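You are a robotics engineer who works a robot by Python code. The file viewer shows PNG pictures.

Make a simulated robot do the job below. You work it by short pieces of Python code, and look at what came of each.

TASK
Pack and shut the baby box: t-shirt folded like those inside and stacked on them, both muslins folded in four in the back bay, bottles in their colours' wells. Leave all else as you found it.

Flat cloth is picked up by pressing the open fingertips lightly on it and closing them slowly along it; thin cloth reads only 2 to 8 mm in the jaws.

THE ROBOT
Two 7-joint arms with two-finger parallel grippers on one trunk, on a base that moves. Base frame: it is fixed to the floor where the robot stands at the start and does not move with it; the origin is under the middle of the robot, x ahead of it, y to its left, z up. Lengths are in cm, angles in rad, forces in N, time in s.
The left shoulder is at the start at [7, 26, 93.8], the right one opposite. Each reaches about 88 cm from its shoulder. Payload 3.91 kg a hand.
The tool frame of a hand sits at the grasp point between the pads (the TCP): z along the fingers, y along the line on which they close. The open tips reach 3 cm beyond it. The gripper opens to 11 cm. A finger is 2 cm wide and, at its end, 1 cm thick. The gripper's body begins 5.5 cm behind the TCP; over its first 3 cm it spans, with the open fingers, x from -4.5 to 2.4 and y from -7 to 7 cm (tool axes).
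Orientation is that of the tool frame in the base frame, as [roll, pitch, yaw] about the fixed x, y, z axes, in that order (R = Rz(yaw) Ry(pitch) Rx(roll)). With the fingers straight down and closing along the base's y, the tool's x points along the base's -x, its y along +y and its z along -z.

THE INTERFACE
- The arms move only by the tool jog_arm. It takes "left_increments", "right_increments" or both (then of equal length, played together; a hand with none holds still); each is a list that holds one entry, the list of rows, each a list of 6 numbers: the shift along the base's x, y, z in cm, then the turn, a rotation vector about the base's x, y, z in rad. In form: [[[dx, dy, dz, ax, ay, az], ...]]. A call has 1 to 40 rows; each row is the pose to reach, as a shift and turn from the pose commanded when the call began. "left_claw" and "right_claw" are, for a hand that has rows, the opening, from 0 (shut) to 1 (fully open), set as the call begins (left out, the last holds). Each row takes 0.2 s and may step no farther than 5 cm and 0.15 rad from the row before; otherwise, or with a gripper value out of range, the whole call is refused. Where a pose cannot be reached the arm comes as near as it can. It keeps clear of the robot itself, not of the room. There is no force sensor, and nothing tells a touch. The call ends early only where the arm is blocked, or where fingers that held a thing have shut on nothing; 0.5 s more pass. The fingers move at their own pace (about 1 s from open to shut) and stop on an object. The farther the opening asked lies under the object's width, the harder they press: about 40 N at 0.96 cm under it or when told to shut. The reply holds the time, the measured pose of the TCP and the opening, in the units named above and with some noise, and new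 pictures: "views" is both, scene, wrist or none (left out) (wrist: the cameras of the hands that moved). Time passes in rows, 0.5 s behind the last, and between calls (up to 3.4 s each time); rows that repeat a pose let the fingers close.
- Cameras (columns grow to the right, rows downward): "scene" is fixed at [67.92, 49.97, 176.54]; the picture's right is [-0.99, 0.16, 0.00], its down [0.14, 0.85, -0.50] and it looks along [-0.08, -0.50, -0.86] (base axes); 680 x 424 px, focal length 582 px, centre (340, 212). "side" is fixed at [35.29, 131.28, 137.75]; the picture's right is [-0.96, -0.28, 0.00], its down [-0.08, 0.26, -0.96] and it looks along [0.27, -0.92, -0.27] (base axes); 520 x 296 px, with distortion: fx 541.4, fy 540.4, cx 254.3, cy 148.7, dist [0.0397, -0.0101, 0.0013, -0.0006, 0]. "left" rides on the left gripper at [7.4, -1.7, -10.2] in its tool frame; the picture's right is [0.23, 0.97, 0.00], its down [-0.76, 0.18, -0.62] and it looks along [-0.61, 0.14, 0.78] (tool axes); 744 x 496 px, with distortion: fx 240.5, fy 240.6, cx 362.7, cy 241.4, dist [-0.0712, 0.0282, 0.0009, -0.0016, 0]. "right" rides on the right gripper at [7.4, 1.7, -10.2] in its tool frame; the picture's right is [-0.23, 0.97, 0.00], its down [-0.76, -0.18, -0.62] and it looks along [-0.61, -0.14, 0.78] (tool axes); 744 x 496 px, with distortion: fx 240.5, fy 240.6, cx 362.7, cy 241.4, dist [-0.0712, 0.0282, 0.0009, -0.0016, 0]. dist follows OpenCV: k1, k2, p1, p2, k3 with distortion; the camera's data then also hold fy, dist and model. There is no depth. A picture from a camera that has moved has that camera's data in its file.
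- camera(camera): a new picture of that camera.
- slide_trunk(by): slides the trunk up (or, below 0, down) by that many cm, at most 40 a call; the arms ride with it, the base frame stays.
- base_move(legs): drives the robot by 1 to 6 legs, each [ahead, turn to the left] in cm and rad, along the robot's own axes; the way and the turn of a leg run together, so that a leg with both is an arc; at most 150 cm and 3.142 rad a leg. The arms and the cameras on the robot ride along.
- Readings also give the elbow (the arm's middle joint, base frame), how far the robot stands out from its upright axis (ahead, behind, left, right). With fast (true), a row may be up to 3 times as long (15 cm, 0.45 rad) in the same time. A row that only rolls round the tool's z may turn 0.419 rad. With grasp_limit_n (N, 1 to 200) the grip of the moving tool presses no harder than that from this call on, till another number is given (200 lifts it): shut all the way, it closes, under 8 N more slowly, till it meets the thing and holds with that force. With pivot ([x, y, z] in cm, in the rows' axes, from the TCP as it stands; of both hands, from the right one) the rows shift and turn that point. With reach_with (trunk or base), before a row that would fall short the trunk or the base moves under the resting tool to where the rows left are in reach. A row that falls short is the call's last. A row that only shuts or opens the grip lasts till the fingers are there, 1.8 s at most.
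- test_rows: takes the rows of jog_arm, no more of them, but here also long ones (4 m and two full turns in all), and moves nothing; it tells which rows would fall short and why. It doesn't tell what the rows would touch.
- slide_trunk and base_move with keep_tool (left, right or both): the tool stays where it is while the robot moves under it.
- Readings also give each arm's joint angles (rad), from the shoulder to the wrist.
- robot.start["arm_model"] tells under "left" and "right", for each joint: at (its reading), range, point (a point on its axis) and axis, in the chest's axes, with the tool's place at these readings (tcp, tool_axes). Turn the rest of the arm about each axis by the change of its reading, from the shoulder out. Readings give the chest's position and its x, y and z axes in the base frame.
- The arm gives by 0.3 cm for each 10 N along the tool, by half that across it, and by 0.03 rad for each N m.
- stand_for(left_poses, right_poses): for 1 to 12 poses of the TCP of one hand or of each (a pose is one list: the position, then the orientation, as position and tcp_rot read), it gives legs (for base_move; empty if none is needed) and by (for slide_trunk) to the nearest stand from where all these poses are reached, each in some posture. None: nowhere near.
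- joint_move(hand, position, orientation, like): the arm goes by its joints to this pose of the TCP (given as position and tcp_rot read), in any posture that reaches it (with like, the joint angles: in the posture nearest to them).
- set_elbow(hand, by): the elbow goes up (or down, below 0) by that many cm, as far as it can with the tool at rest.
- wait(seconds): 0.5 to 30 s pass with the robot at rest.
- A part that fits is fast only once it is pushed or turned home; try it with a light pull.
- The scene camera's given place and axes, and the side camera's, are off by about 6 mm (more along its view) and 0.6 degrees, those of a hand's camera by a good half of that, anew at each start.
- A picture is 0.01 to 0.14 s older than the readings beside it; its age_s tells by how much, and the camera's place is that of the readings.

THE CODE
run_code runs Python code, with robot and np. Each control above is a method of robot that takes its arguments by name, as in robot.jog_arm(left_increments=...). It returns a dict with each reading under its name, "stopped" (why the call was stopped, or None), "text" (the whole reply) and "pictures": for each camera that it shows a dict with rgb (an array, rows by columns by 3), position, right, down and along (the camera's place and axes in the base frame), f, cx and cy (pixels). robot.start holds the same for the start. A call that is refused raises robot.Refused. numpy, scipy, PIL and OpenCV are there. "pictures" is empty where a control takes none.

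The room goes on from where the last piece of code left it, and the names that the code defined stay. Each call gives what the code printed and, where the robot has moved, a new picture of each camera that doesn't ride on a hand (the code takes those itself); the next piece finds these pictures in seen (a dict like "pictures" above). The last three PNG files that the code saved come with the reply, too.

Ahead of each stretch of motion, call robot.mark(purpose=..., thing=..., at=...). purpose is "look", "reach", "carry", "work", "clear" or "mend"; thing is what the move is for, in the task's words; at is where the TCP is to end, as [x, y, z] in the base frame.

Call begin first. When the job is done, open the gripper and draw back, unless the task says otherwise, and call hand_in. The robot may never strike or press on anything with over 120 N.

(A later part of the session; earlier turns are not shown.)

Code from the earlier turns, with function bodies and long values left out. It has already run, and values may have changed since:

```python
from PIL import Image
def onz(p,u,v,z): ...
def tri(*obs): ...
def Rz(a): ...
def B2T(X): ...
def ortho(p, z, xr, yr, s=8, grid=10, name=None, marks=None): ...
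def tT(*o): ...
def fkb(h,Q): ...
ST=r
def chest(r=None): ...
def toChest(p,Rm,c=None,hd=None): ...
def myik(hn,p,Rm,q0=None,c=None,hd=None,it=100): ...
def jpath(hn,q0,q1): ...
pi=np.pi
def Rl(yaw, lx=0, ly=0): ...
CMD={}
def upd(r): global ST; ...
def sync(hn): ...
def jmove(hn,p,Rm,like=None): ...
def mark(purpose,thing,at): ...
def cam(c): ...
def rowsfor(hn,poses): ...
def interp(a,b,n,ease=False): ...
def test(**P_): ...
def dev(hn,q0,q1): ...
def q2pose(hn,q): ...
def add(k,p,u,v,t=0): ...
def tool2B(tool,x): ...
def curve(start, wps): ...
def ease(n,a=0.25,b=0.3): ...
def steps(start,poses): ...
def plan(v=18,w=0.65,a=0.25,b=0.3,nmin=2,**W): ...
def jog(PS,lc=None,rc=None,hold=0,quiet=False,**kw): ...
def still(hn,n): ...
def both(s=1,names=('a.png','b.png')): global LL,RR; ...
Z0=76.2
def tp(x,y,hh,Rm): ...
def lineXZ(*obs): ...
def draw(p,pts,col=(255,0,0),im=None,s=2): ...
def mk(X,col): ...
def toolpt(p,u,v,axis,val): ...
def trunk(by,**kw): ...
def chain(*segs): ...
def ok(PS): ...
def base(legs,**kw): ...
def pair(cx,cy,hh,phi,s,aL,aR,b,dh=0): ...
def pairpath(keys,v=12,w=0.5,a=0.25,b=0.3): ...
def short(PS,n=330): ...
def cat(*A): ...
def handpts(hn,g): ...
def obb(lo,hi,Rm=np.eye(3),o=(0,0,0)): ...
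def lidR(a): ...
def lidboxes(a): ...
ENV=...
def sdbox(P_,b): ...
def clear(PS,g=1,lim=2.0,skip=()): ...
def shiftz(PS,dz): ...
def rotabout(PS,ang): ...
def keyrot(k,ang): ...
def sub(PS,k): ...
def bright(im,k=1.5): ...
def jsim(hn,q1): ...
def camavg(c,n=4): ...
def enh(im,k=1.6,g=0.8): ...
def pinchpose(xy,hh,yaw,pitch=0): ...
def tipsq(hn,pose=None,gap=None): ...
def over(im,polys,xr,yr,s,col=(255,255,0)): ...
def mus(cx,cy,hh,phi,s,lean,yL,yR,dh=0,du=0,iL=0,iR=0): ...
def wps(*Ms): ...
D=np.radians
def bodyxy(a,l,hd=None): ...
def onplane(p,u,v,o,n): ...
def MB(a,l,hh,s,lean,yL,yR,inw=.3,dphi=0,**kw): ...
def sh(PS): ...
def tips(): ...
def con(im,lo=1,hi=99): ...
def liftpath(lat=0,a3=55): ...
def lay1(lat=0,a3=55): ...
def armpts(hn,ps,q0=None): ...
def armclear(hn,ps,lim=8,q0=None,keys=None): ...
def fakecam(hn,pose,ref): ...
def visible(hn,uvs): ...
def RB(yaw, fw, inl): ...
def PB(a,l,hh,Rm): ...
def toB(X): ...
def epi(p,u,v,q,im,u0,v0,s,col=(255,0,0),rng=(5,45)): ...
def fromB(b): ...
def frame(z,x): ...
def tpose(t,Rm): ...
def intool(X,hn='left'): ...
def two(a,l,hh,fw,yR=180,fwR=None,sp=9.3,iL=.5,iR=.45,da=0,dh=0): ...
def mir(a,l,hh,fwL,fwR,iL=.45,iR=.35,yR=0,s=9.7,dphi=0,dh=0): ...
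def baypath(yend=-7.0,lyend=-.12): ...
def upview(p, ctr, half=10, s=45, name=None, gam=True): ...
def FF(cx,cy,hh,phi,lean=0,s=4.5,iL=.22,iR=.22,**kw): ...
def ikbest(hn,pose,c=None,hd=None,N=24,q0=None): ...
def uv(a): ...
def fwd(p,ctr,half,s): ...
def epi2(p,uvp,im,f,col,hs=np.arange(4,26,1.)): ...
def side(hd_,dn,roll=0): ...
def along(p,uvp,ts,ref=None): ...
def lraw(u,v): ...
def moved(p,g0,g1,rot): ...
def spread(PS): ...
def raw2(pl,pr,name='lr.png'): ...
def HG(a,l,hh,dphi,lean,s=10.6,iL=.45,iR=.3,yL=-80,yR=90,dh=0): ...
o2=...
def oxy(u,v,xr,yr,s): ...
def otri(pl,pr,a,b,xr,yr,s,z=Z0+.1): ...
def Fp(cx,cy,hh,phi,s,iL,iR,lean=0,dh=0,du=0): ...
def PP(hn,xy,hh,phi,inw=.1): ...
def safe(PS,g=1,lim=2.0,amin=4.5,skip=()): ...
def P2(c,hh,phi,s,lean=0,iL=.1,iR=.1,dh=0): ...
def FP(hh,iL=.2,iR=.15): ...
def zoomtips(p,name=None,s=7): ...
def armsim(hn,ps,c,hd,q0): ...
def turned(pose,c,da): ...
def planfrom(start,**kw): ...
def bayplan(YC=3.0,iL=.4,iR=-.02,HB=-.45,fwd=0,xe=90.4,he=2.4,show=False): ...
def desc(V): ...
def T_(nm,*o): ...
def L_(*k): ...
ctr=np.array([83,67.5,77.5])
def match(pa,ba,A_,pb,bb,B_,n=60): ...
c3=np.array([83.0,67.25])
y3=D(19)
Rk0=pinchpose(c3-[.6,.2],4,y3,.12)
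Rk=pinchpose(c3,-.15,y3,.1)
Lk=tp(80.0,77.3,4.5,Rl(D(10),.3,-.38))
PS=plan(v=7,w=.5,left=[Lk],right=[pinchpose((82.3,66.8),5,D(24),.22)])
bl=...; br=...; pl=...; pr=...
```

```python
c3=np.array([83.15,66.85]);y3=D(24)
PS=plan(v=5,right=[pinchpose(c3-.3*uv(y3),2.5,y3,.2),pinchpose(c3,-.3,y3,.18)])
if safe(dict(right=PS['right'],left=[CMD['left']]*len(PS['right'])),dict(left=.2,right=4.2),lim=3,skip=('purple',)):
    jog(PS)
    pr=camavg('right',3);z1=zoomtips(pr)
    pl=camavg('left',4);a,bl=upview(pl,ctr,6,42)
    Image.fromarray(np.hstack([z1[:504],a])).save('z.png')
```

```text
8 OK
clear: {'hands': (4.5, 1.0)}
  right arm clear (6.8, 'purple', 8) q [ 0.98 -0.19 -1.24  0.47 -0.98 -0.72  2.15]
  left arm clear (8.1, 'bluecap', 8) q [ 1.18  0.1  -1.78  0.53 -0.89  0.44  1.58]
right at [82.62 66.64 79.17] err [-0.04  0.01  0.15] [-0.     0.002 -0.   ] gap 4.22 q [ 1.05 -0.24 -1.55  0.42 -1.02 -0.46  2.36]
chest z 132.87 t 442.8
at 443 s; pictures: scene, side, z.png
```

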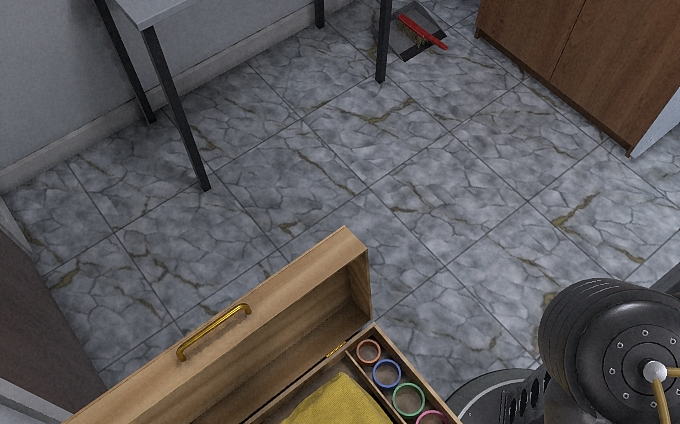

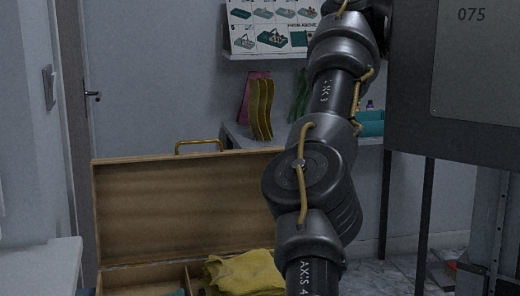

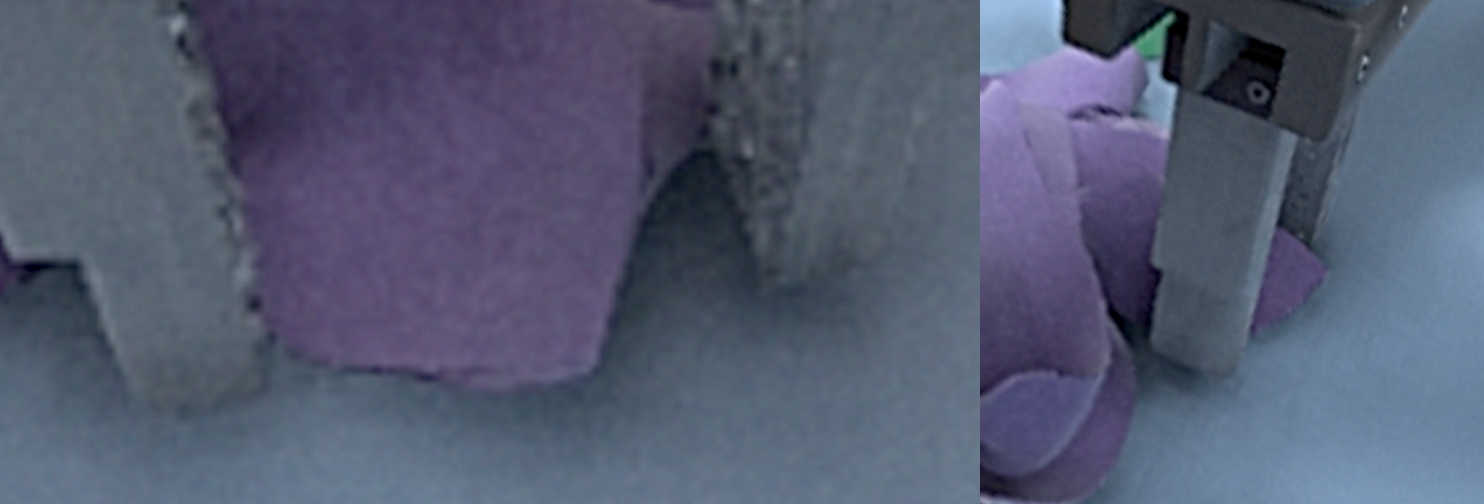

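```python
jog(dict(right=[CMD['right']]),rc=0,grasp_limit_n=7.8)
pr=camavg('right',3);z1=zoomtips(pr)
pl=camavg('left',4);a,bl=upview(pl,ctr,6,42)
Image.fromarray(np.hstack([z1[:504],a])).save('z.png')
```

```text
right at [82.58 66.65 79.18] err [-0.08  0.02  0.16] [-0.001 -0.002  0.   ] gap 0.26 q [ 1.05 -0.23 -1.55  0.44 -1.02 -0.47  2.37]
chest z 132.86 t 445.7
at 446 s; pictures: scene, side, z.png
```

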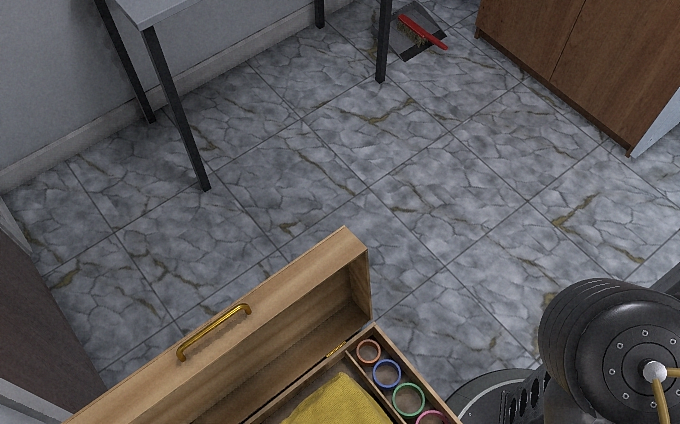

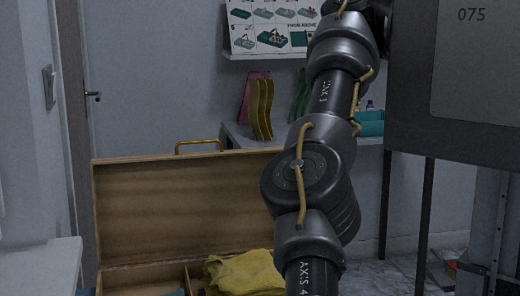

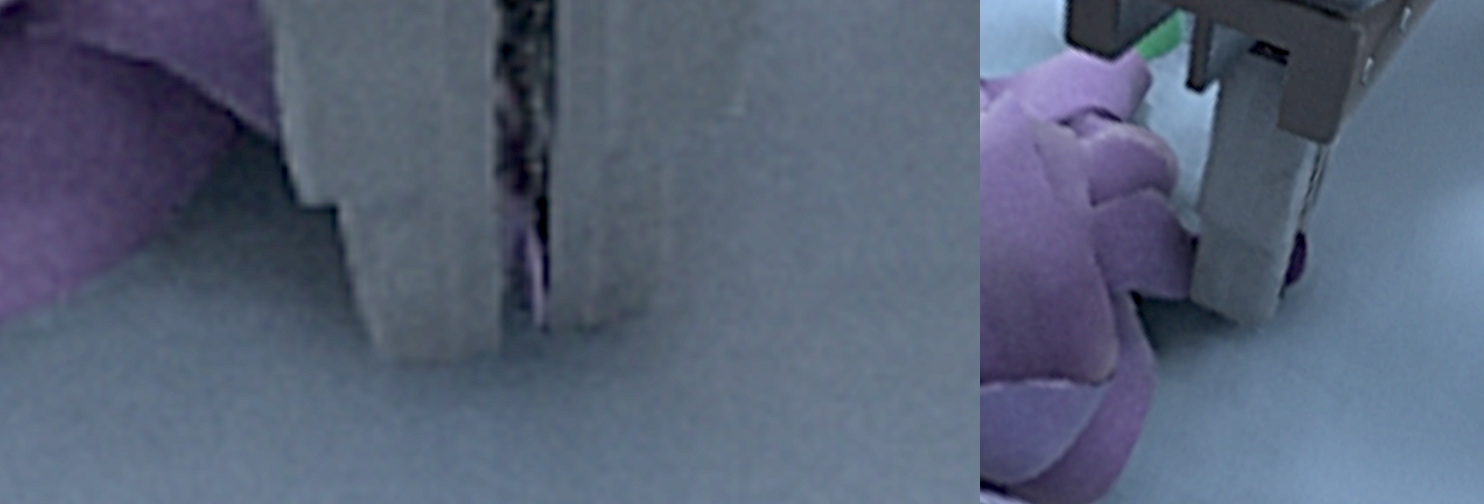

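```python
def HP(cx,cy,hh,lean,s=9.5,phi=0.05,yL=-8,yR=55,iL=.3,iR=.25,dh=0): return mus(cx,cy,hh,phi,s,lean,D(yL),D(yR),iL=iL,iR=iR,dh=dh)
ENV.pop('purple',None)
lp=[dict(left=tp(79,75,11,Rl(D(5),.3,-.35)),right=tp(81,62,9.5,Rl(D(35),.25,.1))),HP(82,63,21,.3,s=8.6,phi=.1),HP(89,57.5,28,.4)]
tl=[HP(88,57.4,22.5,.4),HP(79.5,57,13,.4),HP(71.5,56.6,5,.4),HP(67.5,56.4,1.8,.4)]
PS=plan(v=13,w=.6,**wps(*lp));safe(PS,.2,lim=3);print(spread(PS))
PS=chain(dict(v=13,w=.6,**wps(*lp)),dict(v=11,**wps(*tl)));safe(PS,.2,lim=3)
```

```text
20 OK
clear: {'hands': (4.9, 1.0)}
  left arm clear (8.3, 'bluecap', 1) q [ 1.52  0.14 -1.56  1.21 -1.07  0.04  1.93]
  right arm clear (9.5, 'wall', 19) q [ 1.74  0.46 -1.87  2.17 -1.41 -0.46  3.  ]
(np.float64(11.9), np.float64(19.0))
43 r r14 joint 5, 7 at its end (1 is at the shoulder)
clear: {'hands': (4.9, 1.0)}
  left arm clear (7.4, 'bluecap', 42) q [ 0.86  0.55 -1.53  1.64 -0.71 -0.41  1.57]
  right arm clear (9.5, 'wall', 19) q [ 0.84  0.16 -1.82  1.82 -1.47 -1.24  3.  ]
at 446 s; pictures: scene, side
```

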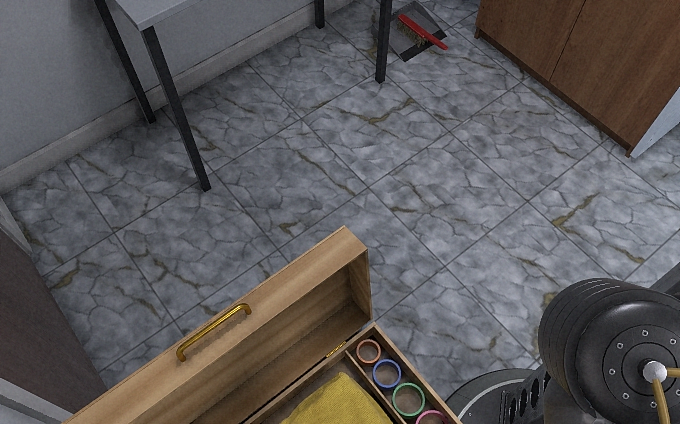

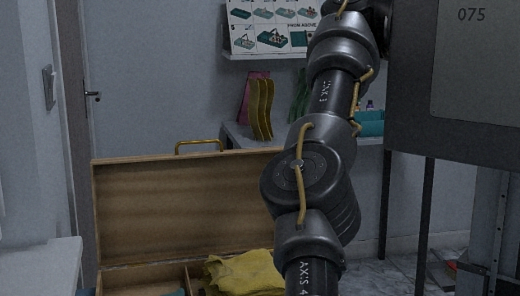

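```python
def HP(cx,cy,hh,lean,s=9.5,phi=0.05,yL=-8,yR=68,iL=.25,iR=.5,dh=0): return mus(cx,cy,hh,phi,s,lean,D(yL),D(yR),iL=iL,iR=iR,dh=dh)
lp=[dict(left=tp(79,75,11,Rl(D(5),.3,-.35)),right=tp(81,62,9.5,Rl(D(45),.25,.25))),HP(82,63,21,.28,s=8.6,phi=.1),HP(89,57.5,28,.3)]
tl=[HP(88,57.4,22.5,.3),HP(79.5,57,13,.3),HP(71.5,56.6,5,.3),HP(67.5,56.4,2,.3)]
PS=chain(dict(v=13,w=.6,**wps(*lp)),dict(v=11,**wps(*tl)));good=safe(PS,.2,lim=3)
if good:
    mark('work','purple muslin',lp[-1]['right'][0])
    jog(plan(v=13,w=.6,**wps(*lp)),lc=0,rc=0,grasp_limit_n=25)
    pl=camavg('left',4);pr=camavg('right',4);raw2(pl,pr)
```

```text
43 OK
clear: {}
  left arm clear (7.6, 'bluecap', 43) q [ 0.95  0.48 -1.6   1.6  -0.84 -0.41  1.69]
  right arm clear (7.7, 'wall', 19) q [ 0.93  0.36 -2.18  2.01 -0.05 -1.33  1.78]
left at [ 87.7   66.53 107.08] err [ 0.1  -1.12  0.1 ] [-0.03  -0.006 -0.013] gap 0.26 q [ 1.59  0.04 -1.66  1.09 -1.1   0.18  1.93]
right at [ 88.49  47.18 106.92] err [-0.17  0.58  0.2 ] [0.023 0.004 0.012] gap 0.29 q [ 1.56  0.73 -1.67  2.24 -1.18 -0.6   2.49]
chest z 132.89 t 450.2
at 452 s; pictures: scene, side, lr.png
```

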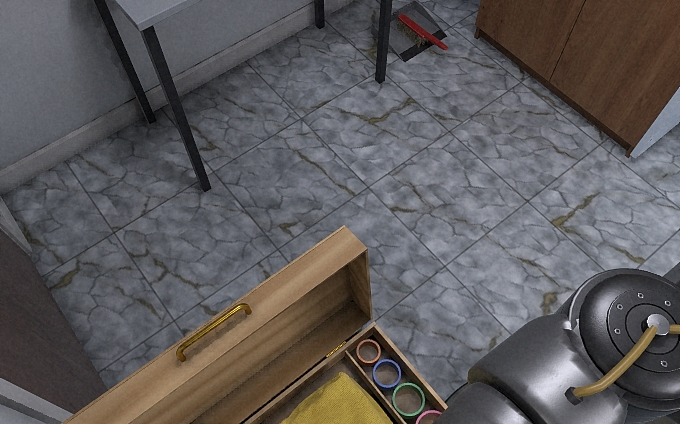

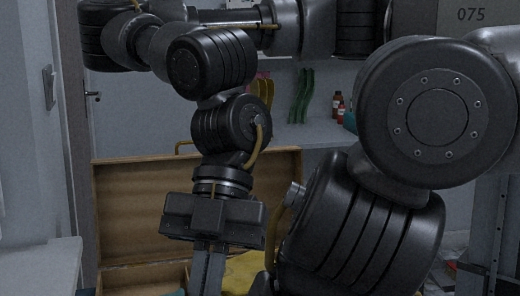

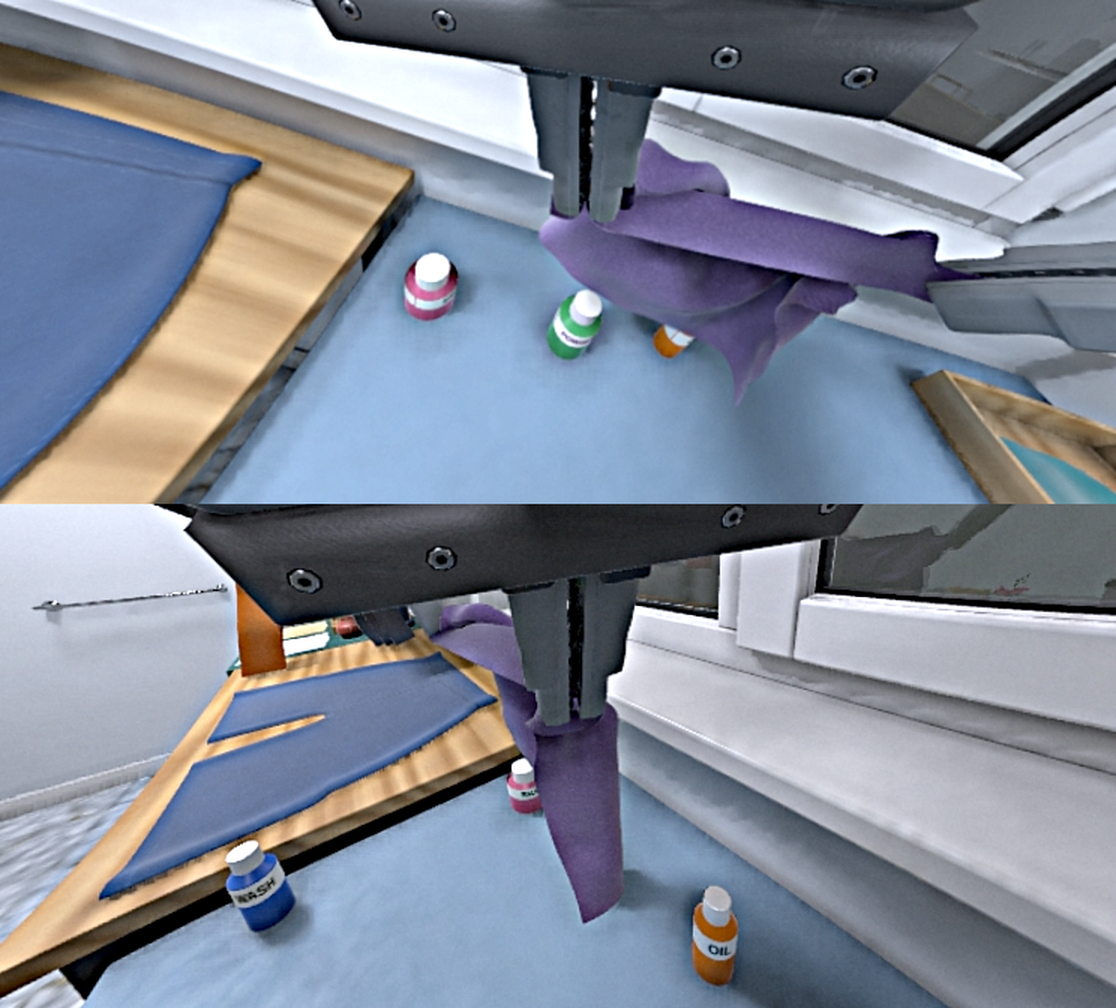

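```python
jog(plan(v=6,**wps(HP(89,57.3,28,.3,s=8.15))))
pl=camavg('left',6);pr=camavg('right',6)
a,bl=upview(pl,(90,58,95),14,36,'l.png');b,br=upview(pr,(90,57,93),15,32,'r.png')
```

```text
left at [ 87.71  66.   107.04] err [ 0.04 -0.1   0.06] [-0.003 -0.002  0.   ] gap 0.26 q [ 1.59  0.03 -1.66  1.11 -1.11  0.14  1.96]
right at [ 88.55  47.71 106.79] err [-0.04 -0.04  0.07] [-0.     0.003  0.005] gap 0.26 q [ 1.57  0.7  -1.68  2.22 -1.21 -0.58  2.51]
chest z 132.89 t 452.9
at 454 s; pictures: scene, side, l.png, r.png
```

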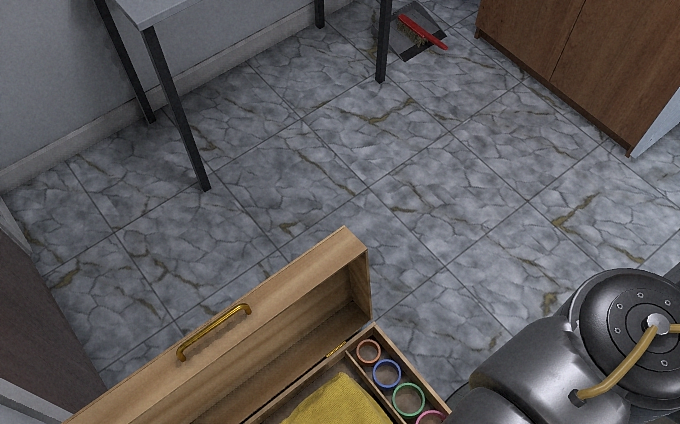

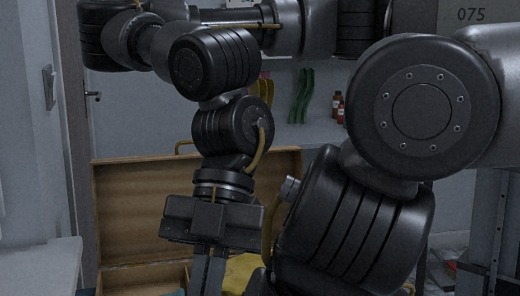

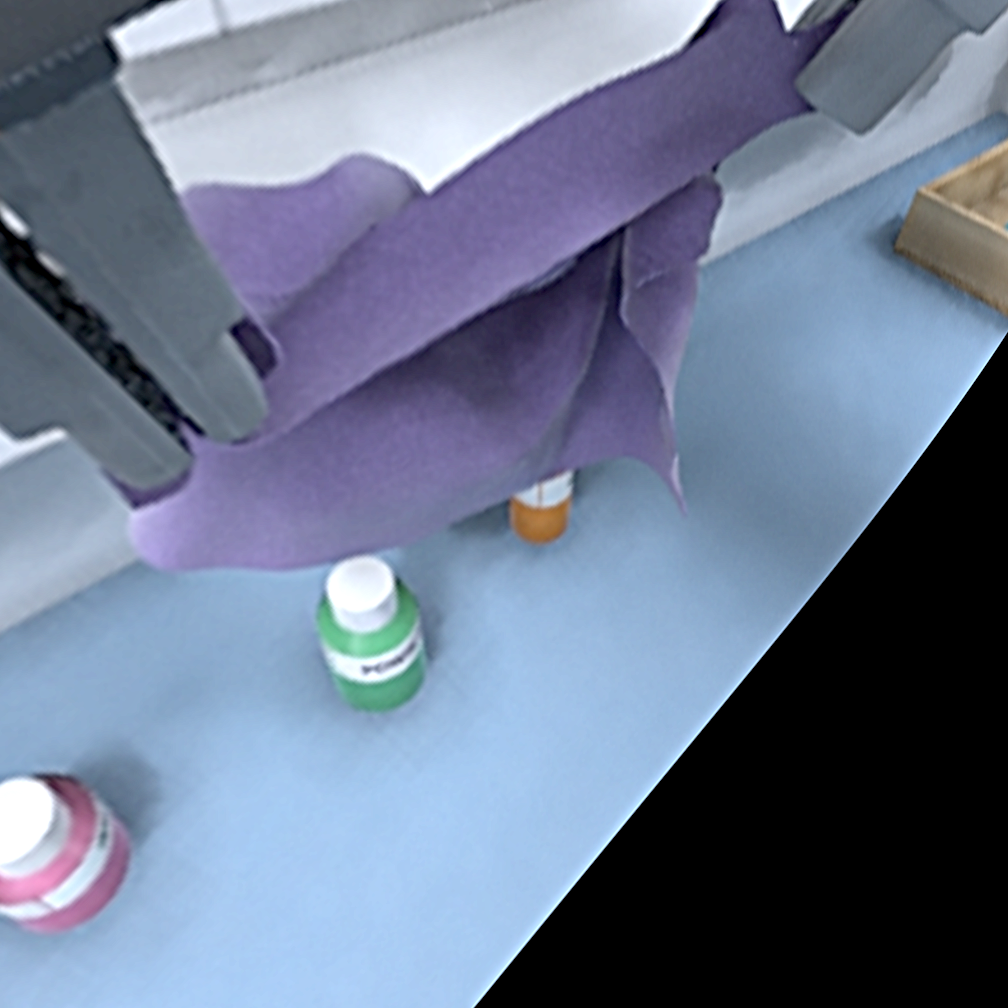

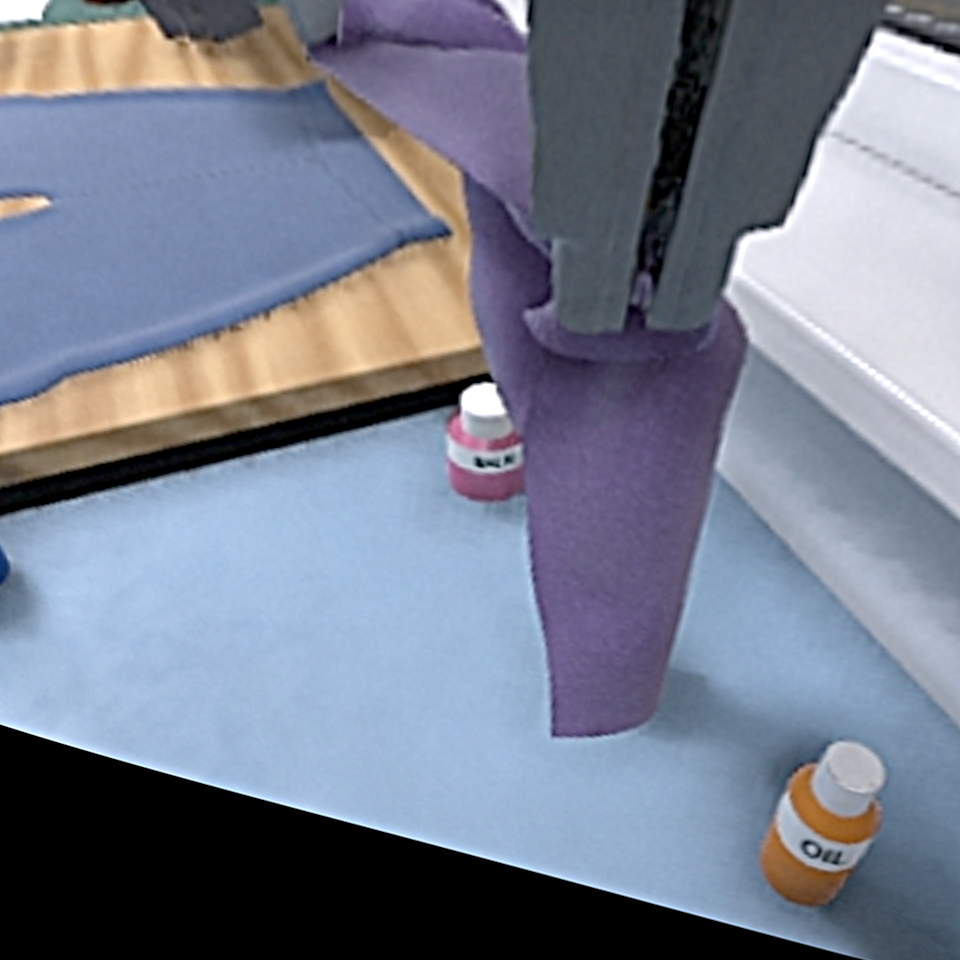

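```python
tl=[HP(88.5,57.3,22,.3,s=8.15),HP(80.5,57,13,.3,s=8.15),HP(72.5,56.6,5,.3,s=8.15),HP(68.5,56.4,1.8,.3,s=8.15)]
PS=plan(v=11,**wps(*tl))
if safe(PS,.2,lim=3):
    mark('work','purple muslin',tl[-1]['right'][0]);jog(PS)
    pl=camavg('left',3);pr=camavg('right',3);raw2(pl,pr)
```

```text
23 OK
clear: {}
  left arm clear (7.8, 'bluecap', 23) q [ 0.95  0.44 -1.6   1.58 -0.84 -0.42  1.7 ]
  right arm clear (7.7, 'wall', 1) q [ 0.87  0.39 -2.06  1.97 -0.08 -1.3   1.69]
left at [67.12 65.17 80.73] err [-0.05 -0.04 -0.05] [-0.001 -0.001  0.001] gap 0.26 q [ 1.09  0.42 -1.84  1.6  -0.69 -0.36  1.81]
right at [68.06 46.91 80.55] err [-0.03  0.07  0.03] [-0.003  0.002  0.004] gap 0.26 q [ 0.99  0.31 -2.16  1.96 -0.35 -1.28  2.08]
chest z 132.91 t 458.6
at 459 s; pictures: scene, side, lr.png
```

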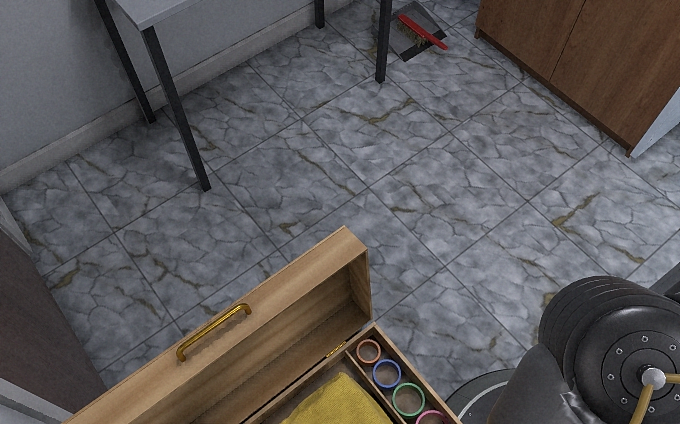

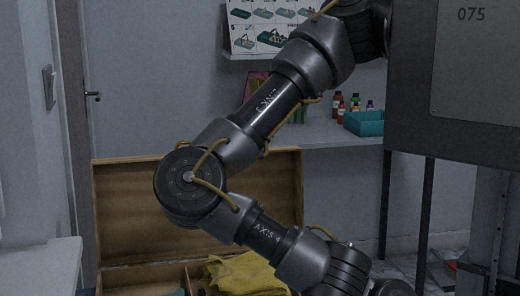

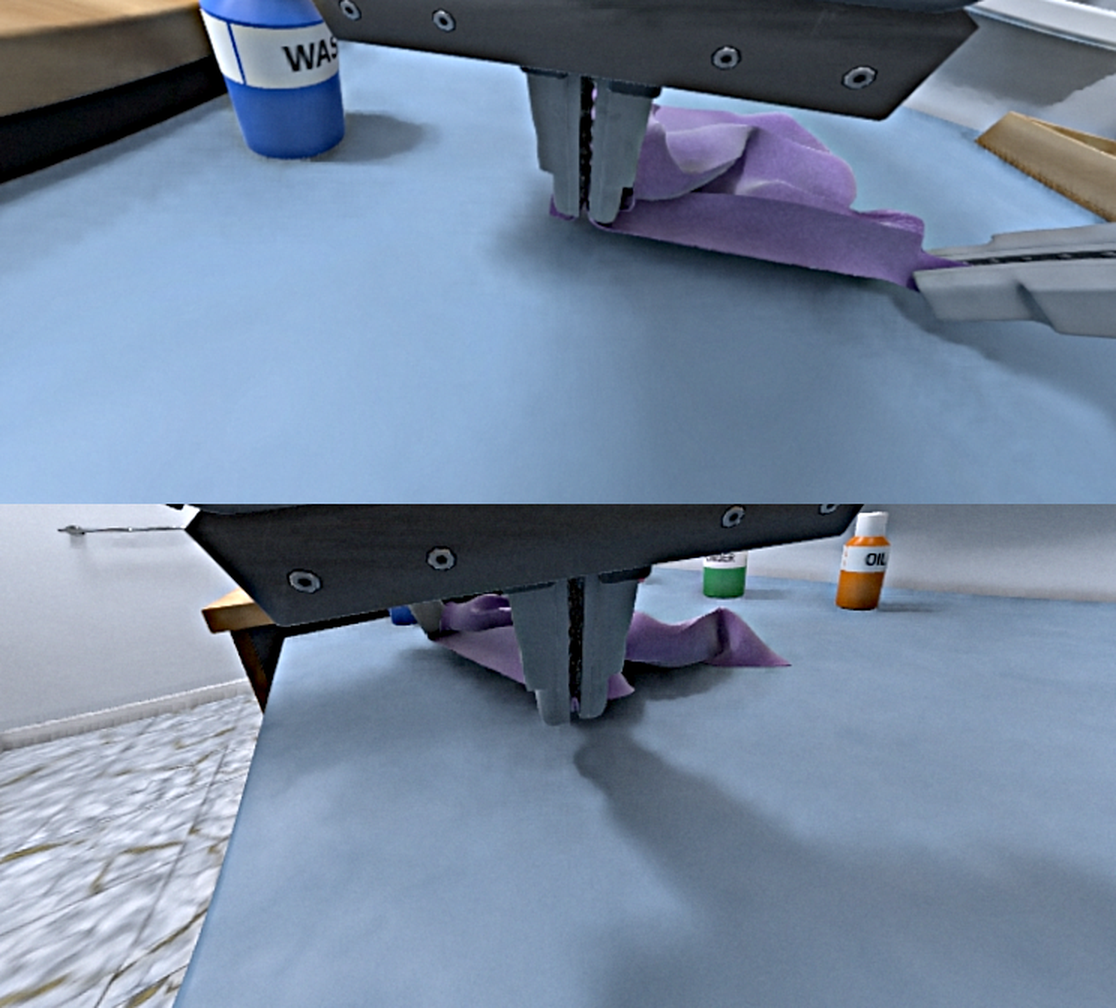

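```python
PS=plan(v=13,w=.7,left=[tp(67.5,65,7,Rl(D(-10),.3,-.2)),tp(76,63,17,Rl(D(-55),.1,-.15))])
if safe(dict(left=PS['left'],right=[CMD['right']]*len(PS['left'])),dict(left=4.2,right=.2),lim=3):
    mark('mend','purple muslin',PS['left'][-1][0])
    jog(dict(left=[CMD['left']]),lc=4.2,quiet=True);jog(PS)
    pl=camavg('left',8);pr=camavg('right',4);raw2(pl,pr)
    a,bl=upview(pl,(77,57,77),15,34,'l.png');Image.fromarray(enh(ortho(pl,Z0+.5,(62,94),(42,74),s=26,grid=5))).save('o.png')
```

```text
11 OK
clear: {}
  left arm clear (8.4, 'bluecap', 1) q [ 1.48  0.12 -1.81  1.48 -1.14 -0.02  1.29]
  right arm clear (16.8, 'wall', 1) q [ 0.87  0.39 -2.06  1.97 -0.07 -1.3   1.68]
left at [75.66 63.48 96.17] err [-0.05  0.03  0.02] [-0.001  0.001 -0.001] gap 4.22 q [ 1.53  0.11 -1.9   1.5  -1.06  0.03  1.32]
chest z 132.86 t 462.2
at 462 s; pictures: scene, side, lr.png, l.png, o.png
```

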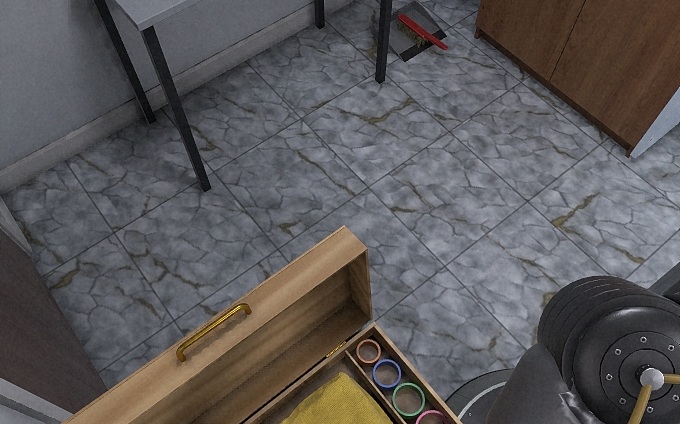

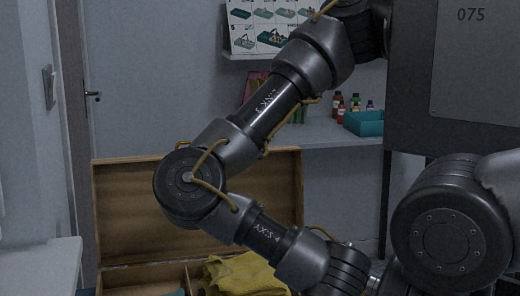

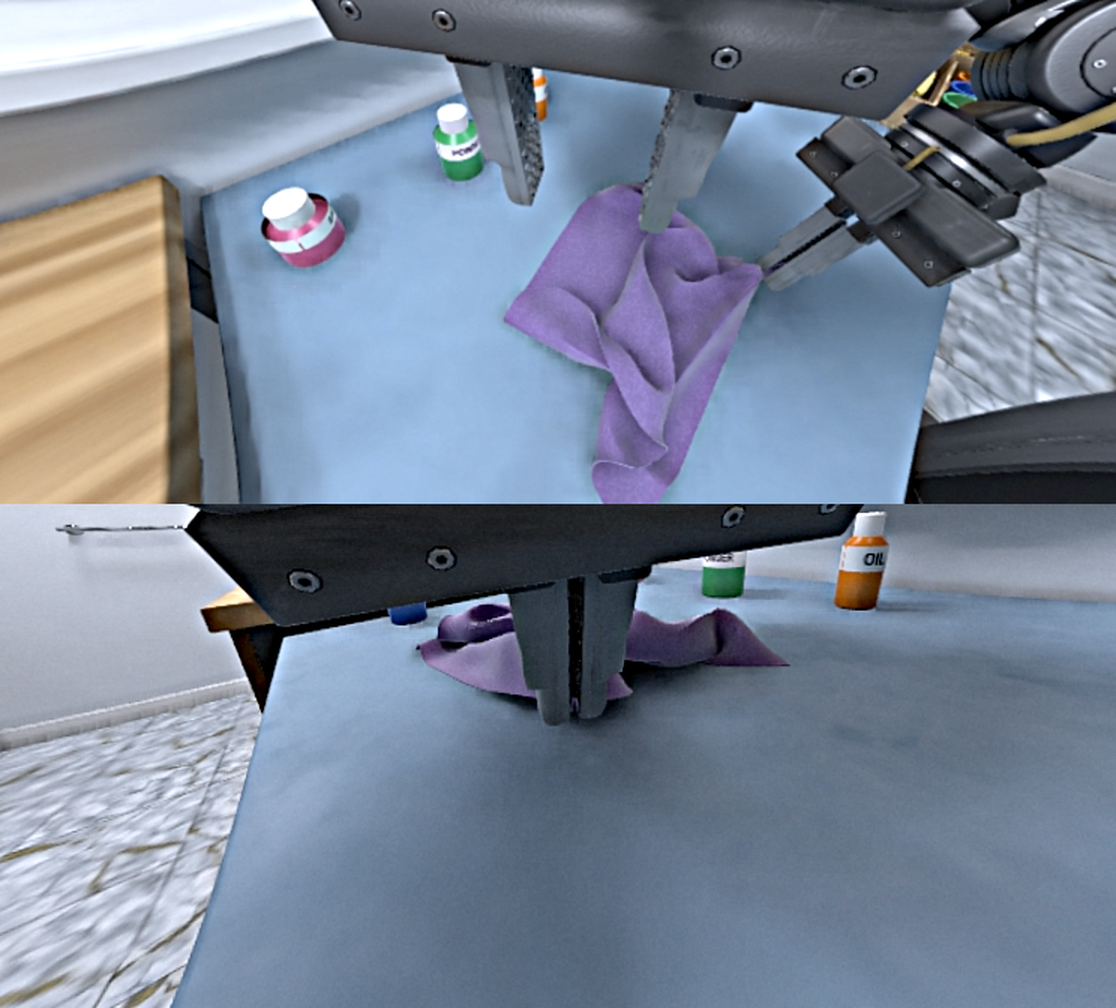

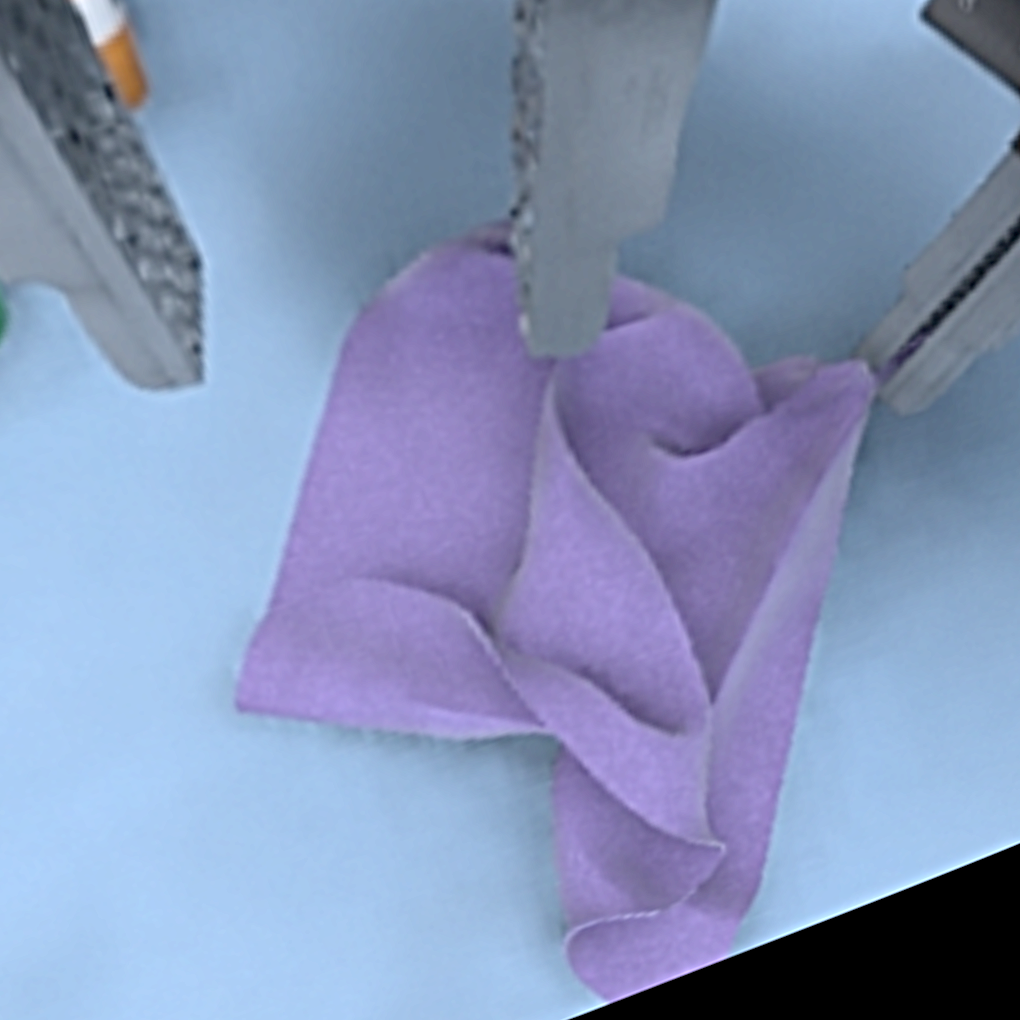

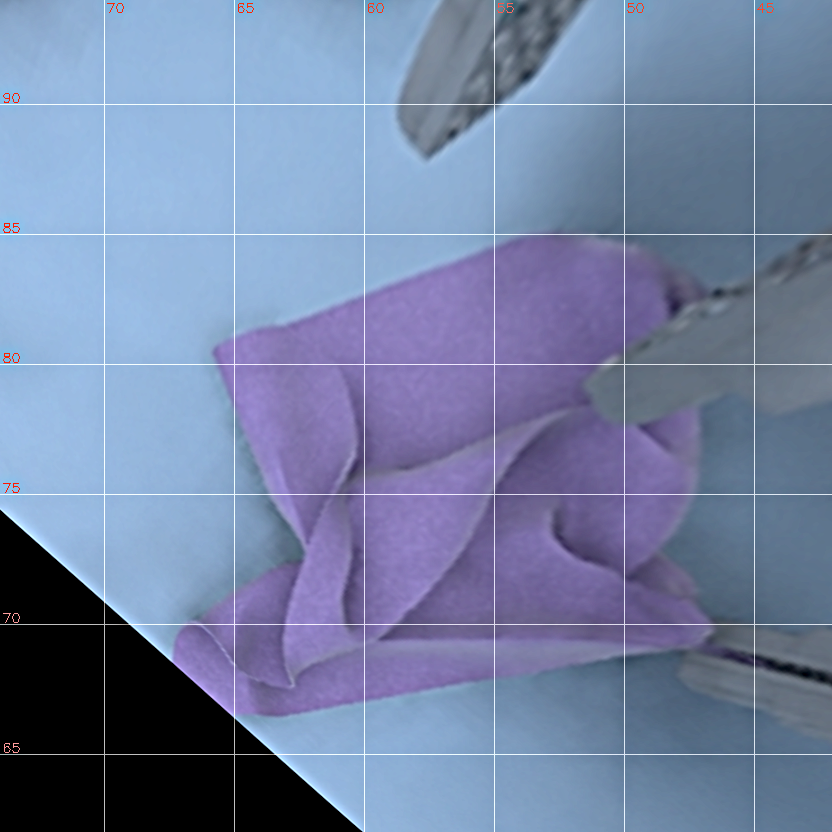

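```python
phM=pi/2+.15
LK=dict(left=PP('left',(67.5,56),11,phM-.1,.12),right=PP('right',(83,53),11,phM+.1,.08))
PS=plan(v=13,w=.7,left=[LK['left']],right=[tp(68,46.5,7,Rl(D(75),.25,.4)),tp(78,46,12,Rl(D(135),.05,.1)),LK['right']])
if safe(PS,4.2,lim=3):
    mark('reach','purple muslin',LK['right'][0])
    jog(dict(right=[CMD['right']]),rc=3,quiet=True);jog(PS,rc=4.2)
    pl=camavg('left',8);pr=camavg('right',8);raw2(pl,pr);o2(pl,pr,(62,90),(40,72),19,z=Z0+.2)
```

```text
24 r r13 joint 6 at its end (1 is at the shoulder)
clear: {}
  left arm clear (22.1, 'bluecap', 8) q [ 1.34  0.04 -1.89  1.81 -1.25 -0.41  2.69]
  right arm clear (6.5, 'shirt', 5) q [ 0.33 -0.22 -0.08  1.61 -0.31 -2.01 -2.27]
at 462 s; pictures: scene, side
```

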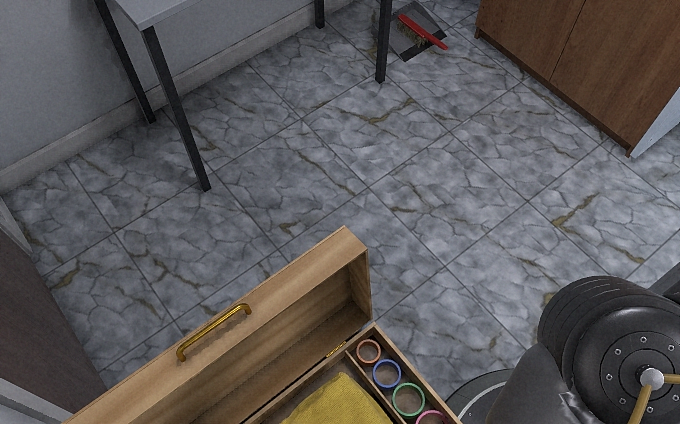

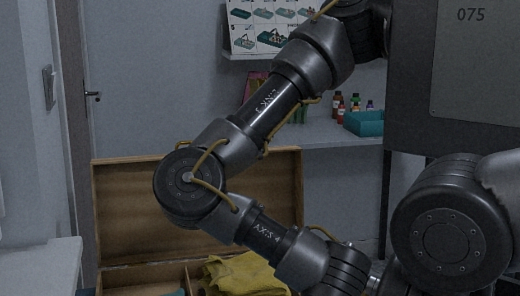

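```python
for W in ([tp(69,46.5,6,Rl(D(72),.3,.5)),tp(80,48,11,Rl(D(115),.15,.4)),LK['right']],[tp(69,46.5,6,Rl(D(70),.35,.45)),tp(81,49,11,Rl(D(100),.25,.25)),LK['right']]):
    PS=plan(v=13,w=.7,left=[LK['left']],right=W);good=safe(PS,4.2,lim=3)
    if good: break
if good:
    mark('reach','purple muslin',LK['right'][0])
    jog(dict(right=[CMD['right']]),rc=3,quiet=True);jog(PS,rc=4.2)
    pl=camavg('left',8);pr=camavg('right',8);raw2(pl,pr);o2(pl,pr,(62,90),(40,72),19,z=Z0+.2)
```

```text
27 r r22 joint 6 at its end (1 is at the shoulder)
clear: {}
  left arm clear (22.1, 'bluecap', 9) q [ 1.34  0.04 -1.89  1.81 -1.25 -0.41  2.69]
  right arm clear (8.9, 'shirt', 7) q [ 0.33 -0.23 -0.07  1.61 -0.33 -2.01 -2.26]
31 r r26 joint 6 at its end (1 is at the shoulder)
clear: {}
  left arm clear (22.1, 'bluecap', 10) q [ 1.34  0.03 -1.89  1.81 -1.25 -0.41  2.69]
  right arm clear (6.0, 'shirt', 9) q [ 0.33 -0.23 -0.07  1.61 -0.33 -2.01 -2.26]
at 462 s; pictures: scene, side
```

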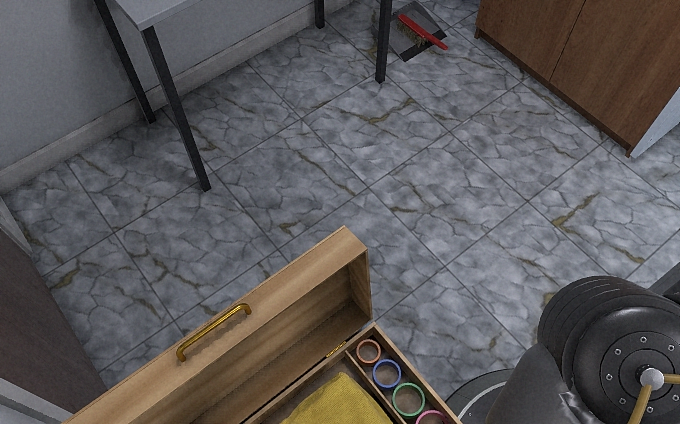

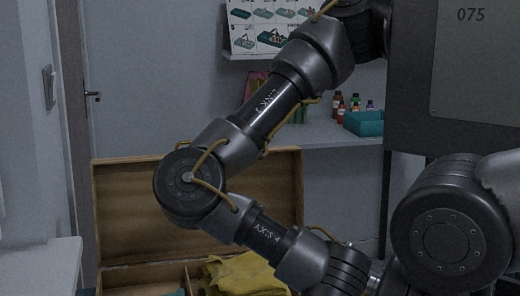

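```python
def jposes(hn,Qs):
    c,hd=chest();p,Rr,_,_=fkb(hn,np.array(Qs));return [(Rz(hd)@a+c,Rz(hd)@b) for a,b in zip(p,Rr)]
def jway(hn,goal,q1=None,n=4,lift=0,q0=None):
    q0=np.array(ST[hn+'_joint angles']) if q0 is None else q0
    if q1 is None: q1=ikbest(hn,goal)[1]
    ts=np.linspace(0,1,n+1)[1:-1]
    return [(p+[0,0,lift*np.sin(pi*t)**.5],R) for (p,R),t in zip(jposes(hn,[q0+(q1-q0)*t for t in ts]),ts)]+[goal]
print(ikbest('right',LK['right'])[:2])
W=jway('right',LK['right'],n=5,lift=3)
for p,R in W: print((p+3*R[:,2]).round(1),R[:,2].round(2))
W=[tp(68.3,46.5,5,CMD['right'][1])]+W
PS=plan(v=13,w=.7,left=[LK['left']],right=W);good=safe(PS,4.2,lim=3)
```

```text
(0.31, array([ 1.42,  0.23, -1.93,  1.47, -1.16, -0.03,  0.1 ]))
[71.4 51.4 80. ] [ 0.19  0.45 -0.87]
[74.4 53.3 81.1] [ 0.12  0.37 -0.92]
[77.7 53.9 82.7] [ 0.06  0.25 -0.97]
[80.7 53.8 85. ] [ 0.    0.12 -0.99]
[83.  53.  87.3] [-0.08 -0.02 -1.  ]
25 OK
clear: {'hands': (1.9, 15.0)}
  left arm clear (22.1, 'bluecap', 8) q [ 1.34  0.04 -1.89  1.81 -1.25 -0.41  2.69]
  right arm clear (13.0, 'wall', 22) q [ 1.41  0.24 -1.9   1.47 -1.19 -0.04  0.09]
at 462 s; pictures: scene, side
```

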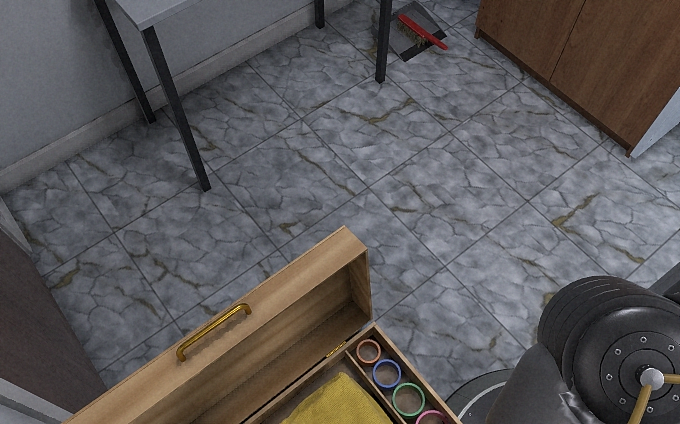

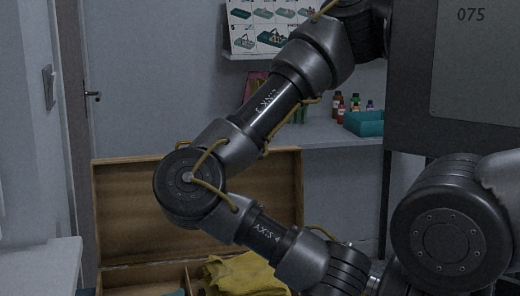

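```python
W=[tp(68.3,46.5,6,CMD['right'][1])]+[(p+[0,-1.5,0],R) for p,R in jway('right',LK['right'],n=5,lift=6.5)[:-1]]+[LK['right']]
PS=plan(v=13,w=.7,left=[tp(68,62,13,Rl(D(-20),.15,-.1)),LK['left']],right=W);good=safe(PS,4.2,lim=3)
if good:
    mark('reach','purple muslin',LK['right'][0])
    jog(dict(right=[CMD['right']]),rc=3,quiet=True);jog(PS,rc=4.2)
    pl=camavg('left',8);pr=camavg('right',8);raw2(pl,pr);o2(pl,pr,(62,90),(40,72),19,z=Z0+.2)
```

```text
25 OK
clear: {}
  left arm clear (19.6, 'bluecap', 14) q [ 1.34  0.04 -1.88  1.81 -1.26 -0.41  2.69]
  right arm clear (12.1, 'wall', 19) q [ 1.4   0.24 -1.89  1.47 -1.19 -0.05  0.09]
left at [67.1  55.94 90.29] err [-0.04 -0.04  0.  ] [-0.002  0.001  0.003] gap 4.22 q [ 1.33  0.04 -1.87  1.8  -1.27 -0.41  2.69]
right at [83.2  53.03 90.28] err [-0.03 -0.03  0.02] [ 0.003  0.003 -0.   ] gap 4.16 q [ 1.35  0.26 -1.79  1.45 -1.26 -0.1   0.05]
chest z 132.93 t 468.4
at 468 s; pictures: scene, side, lr.png, o.png
```

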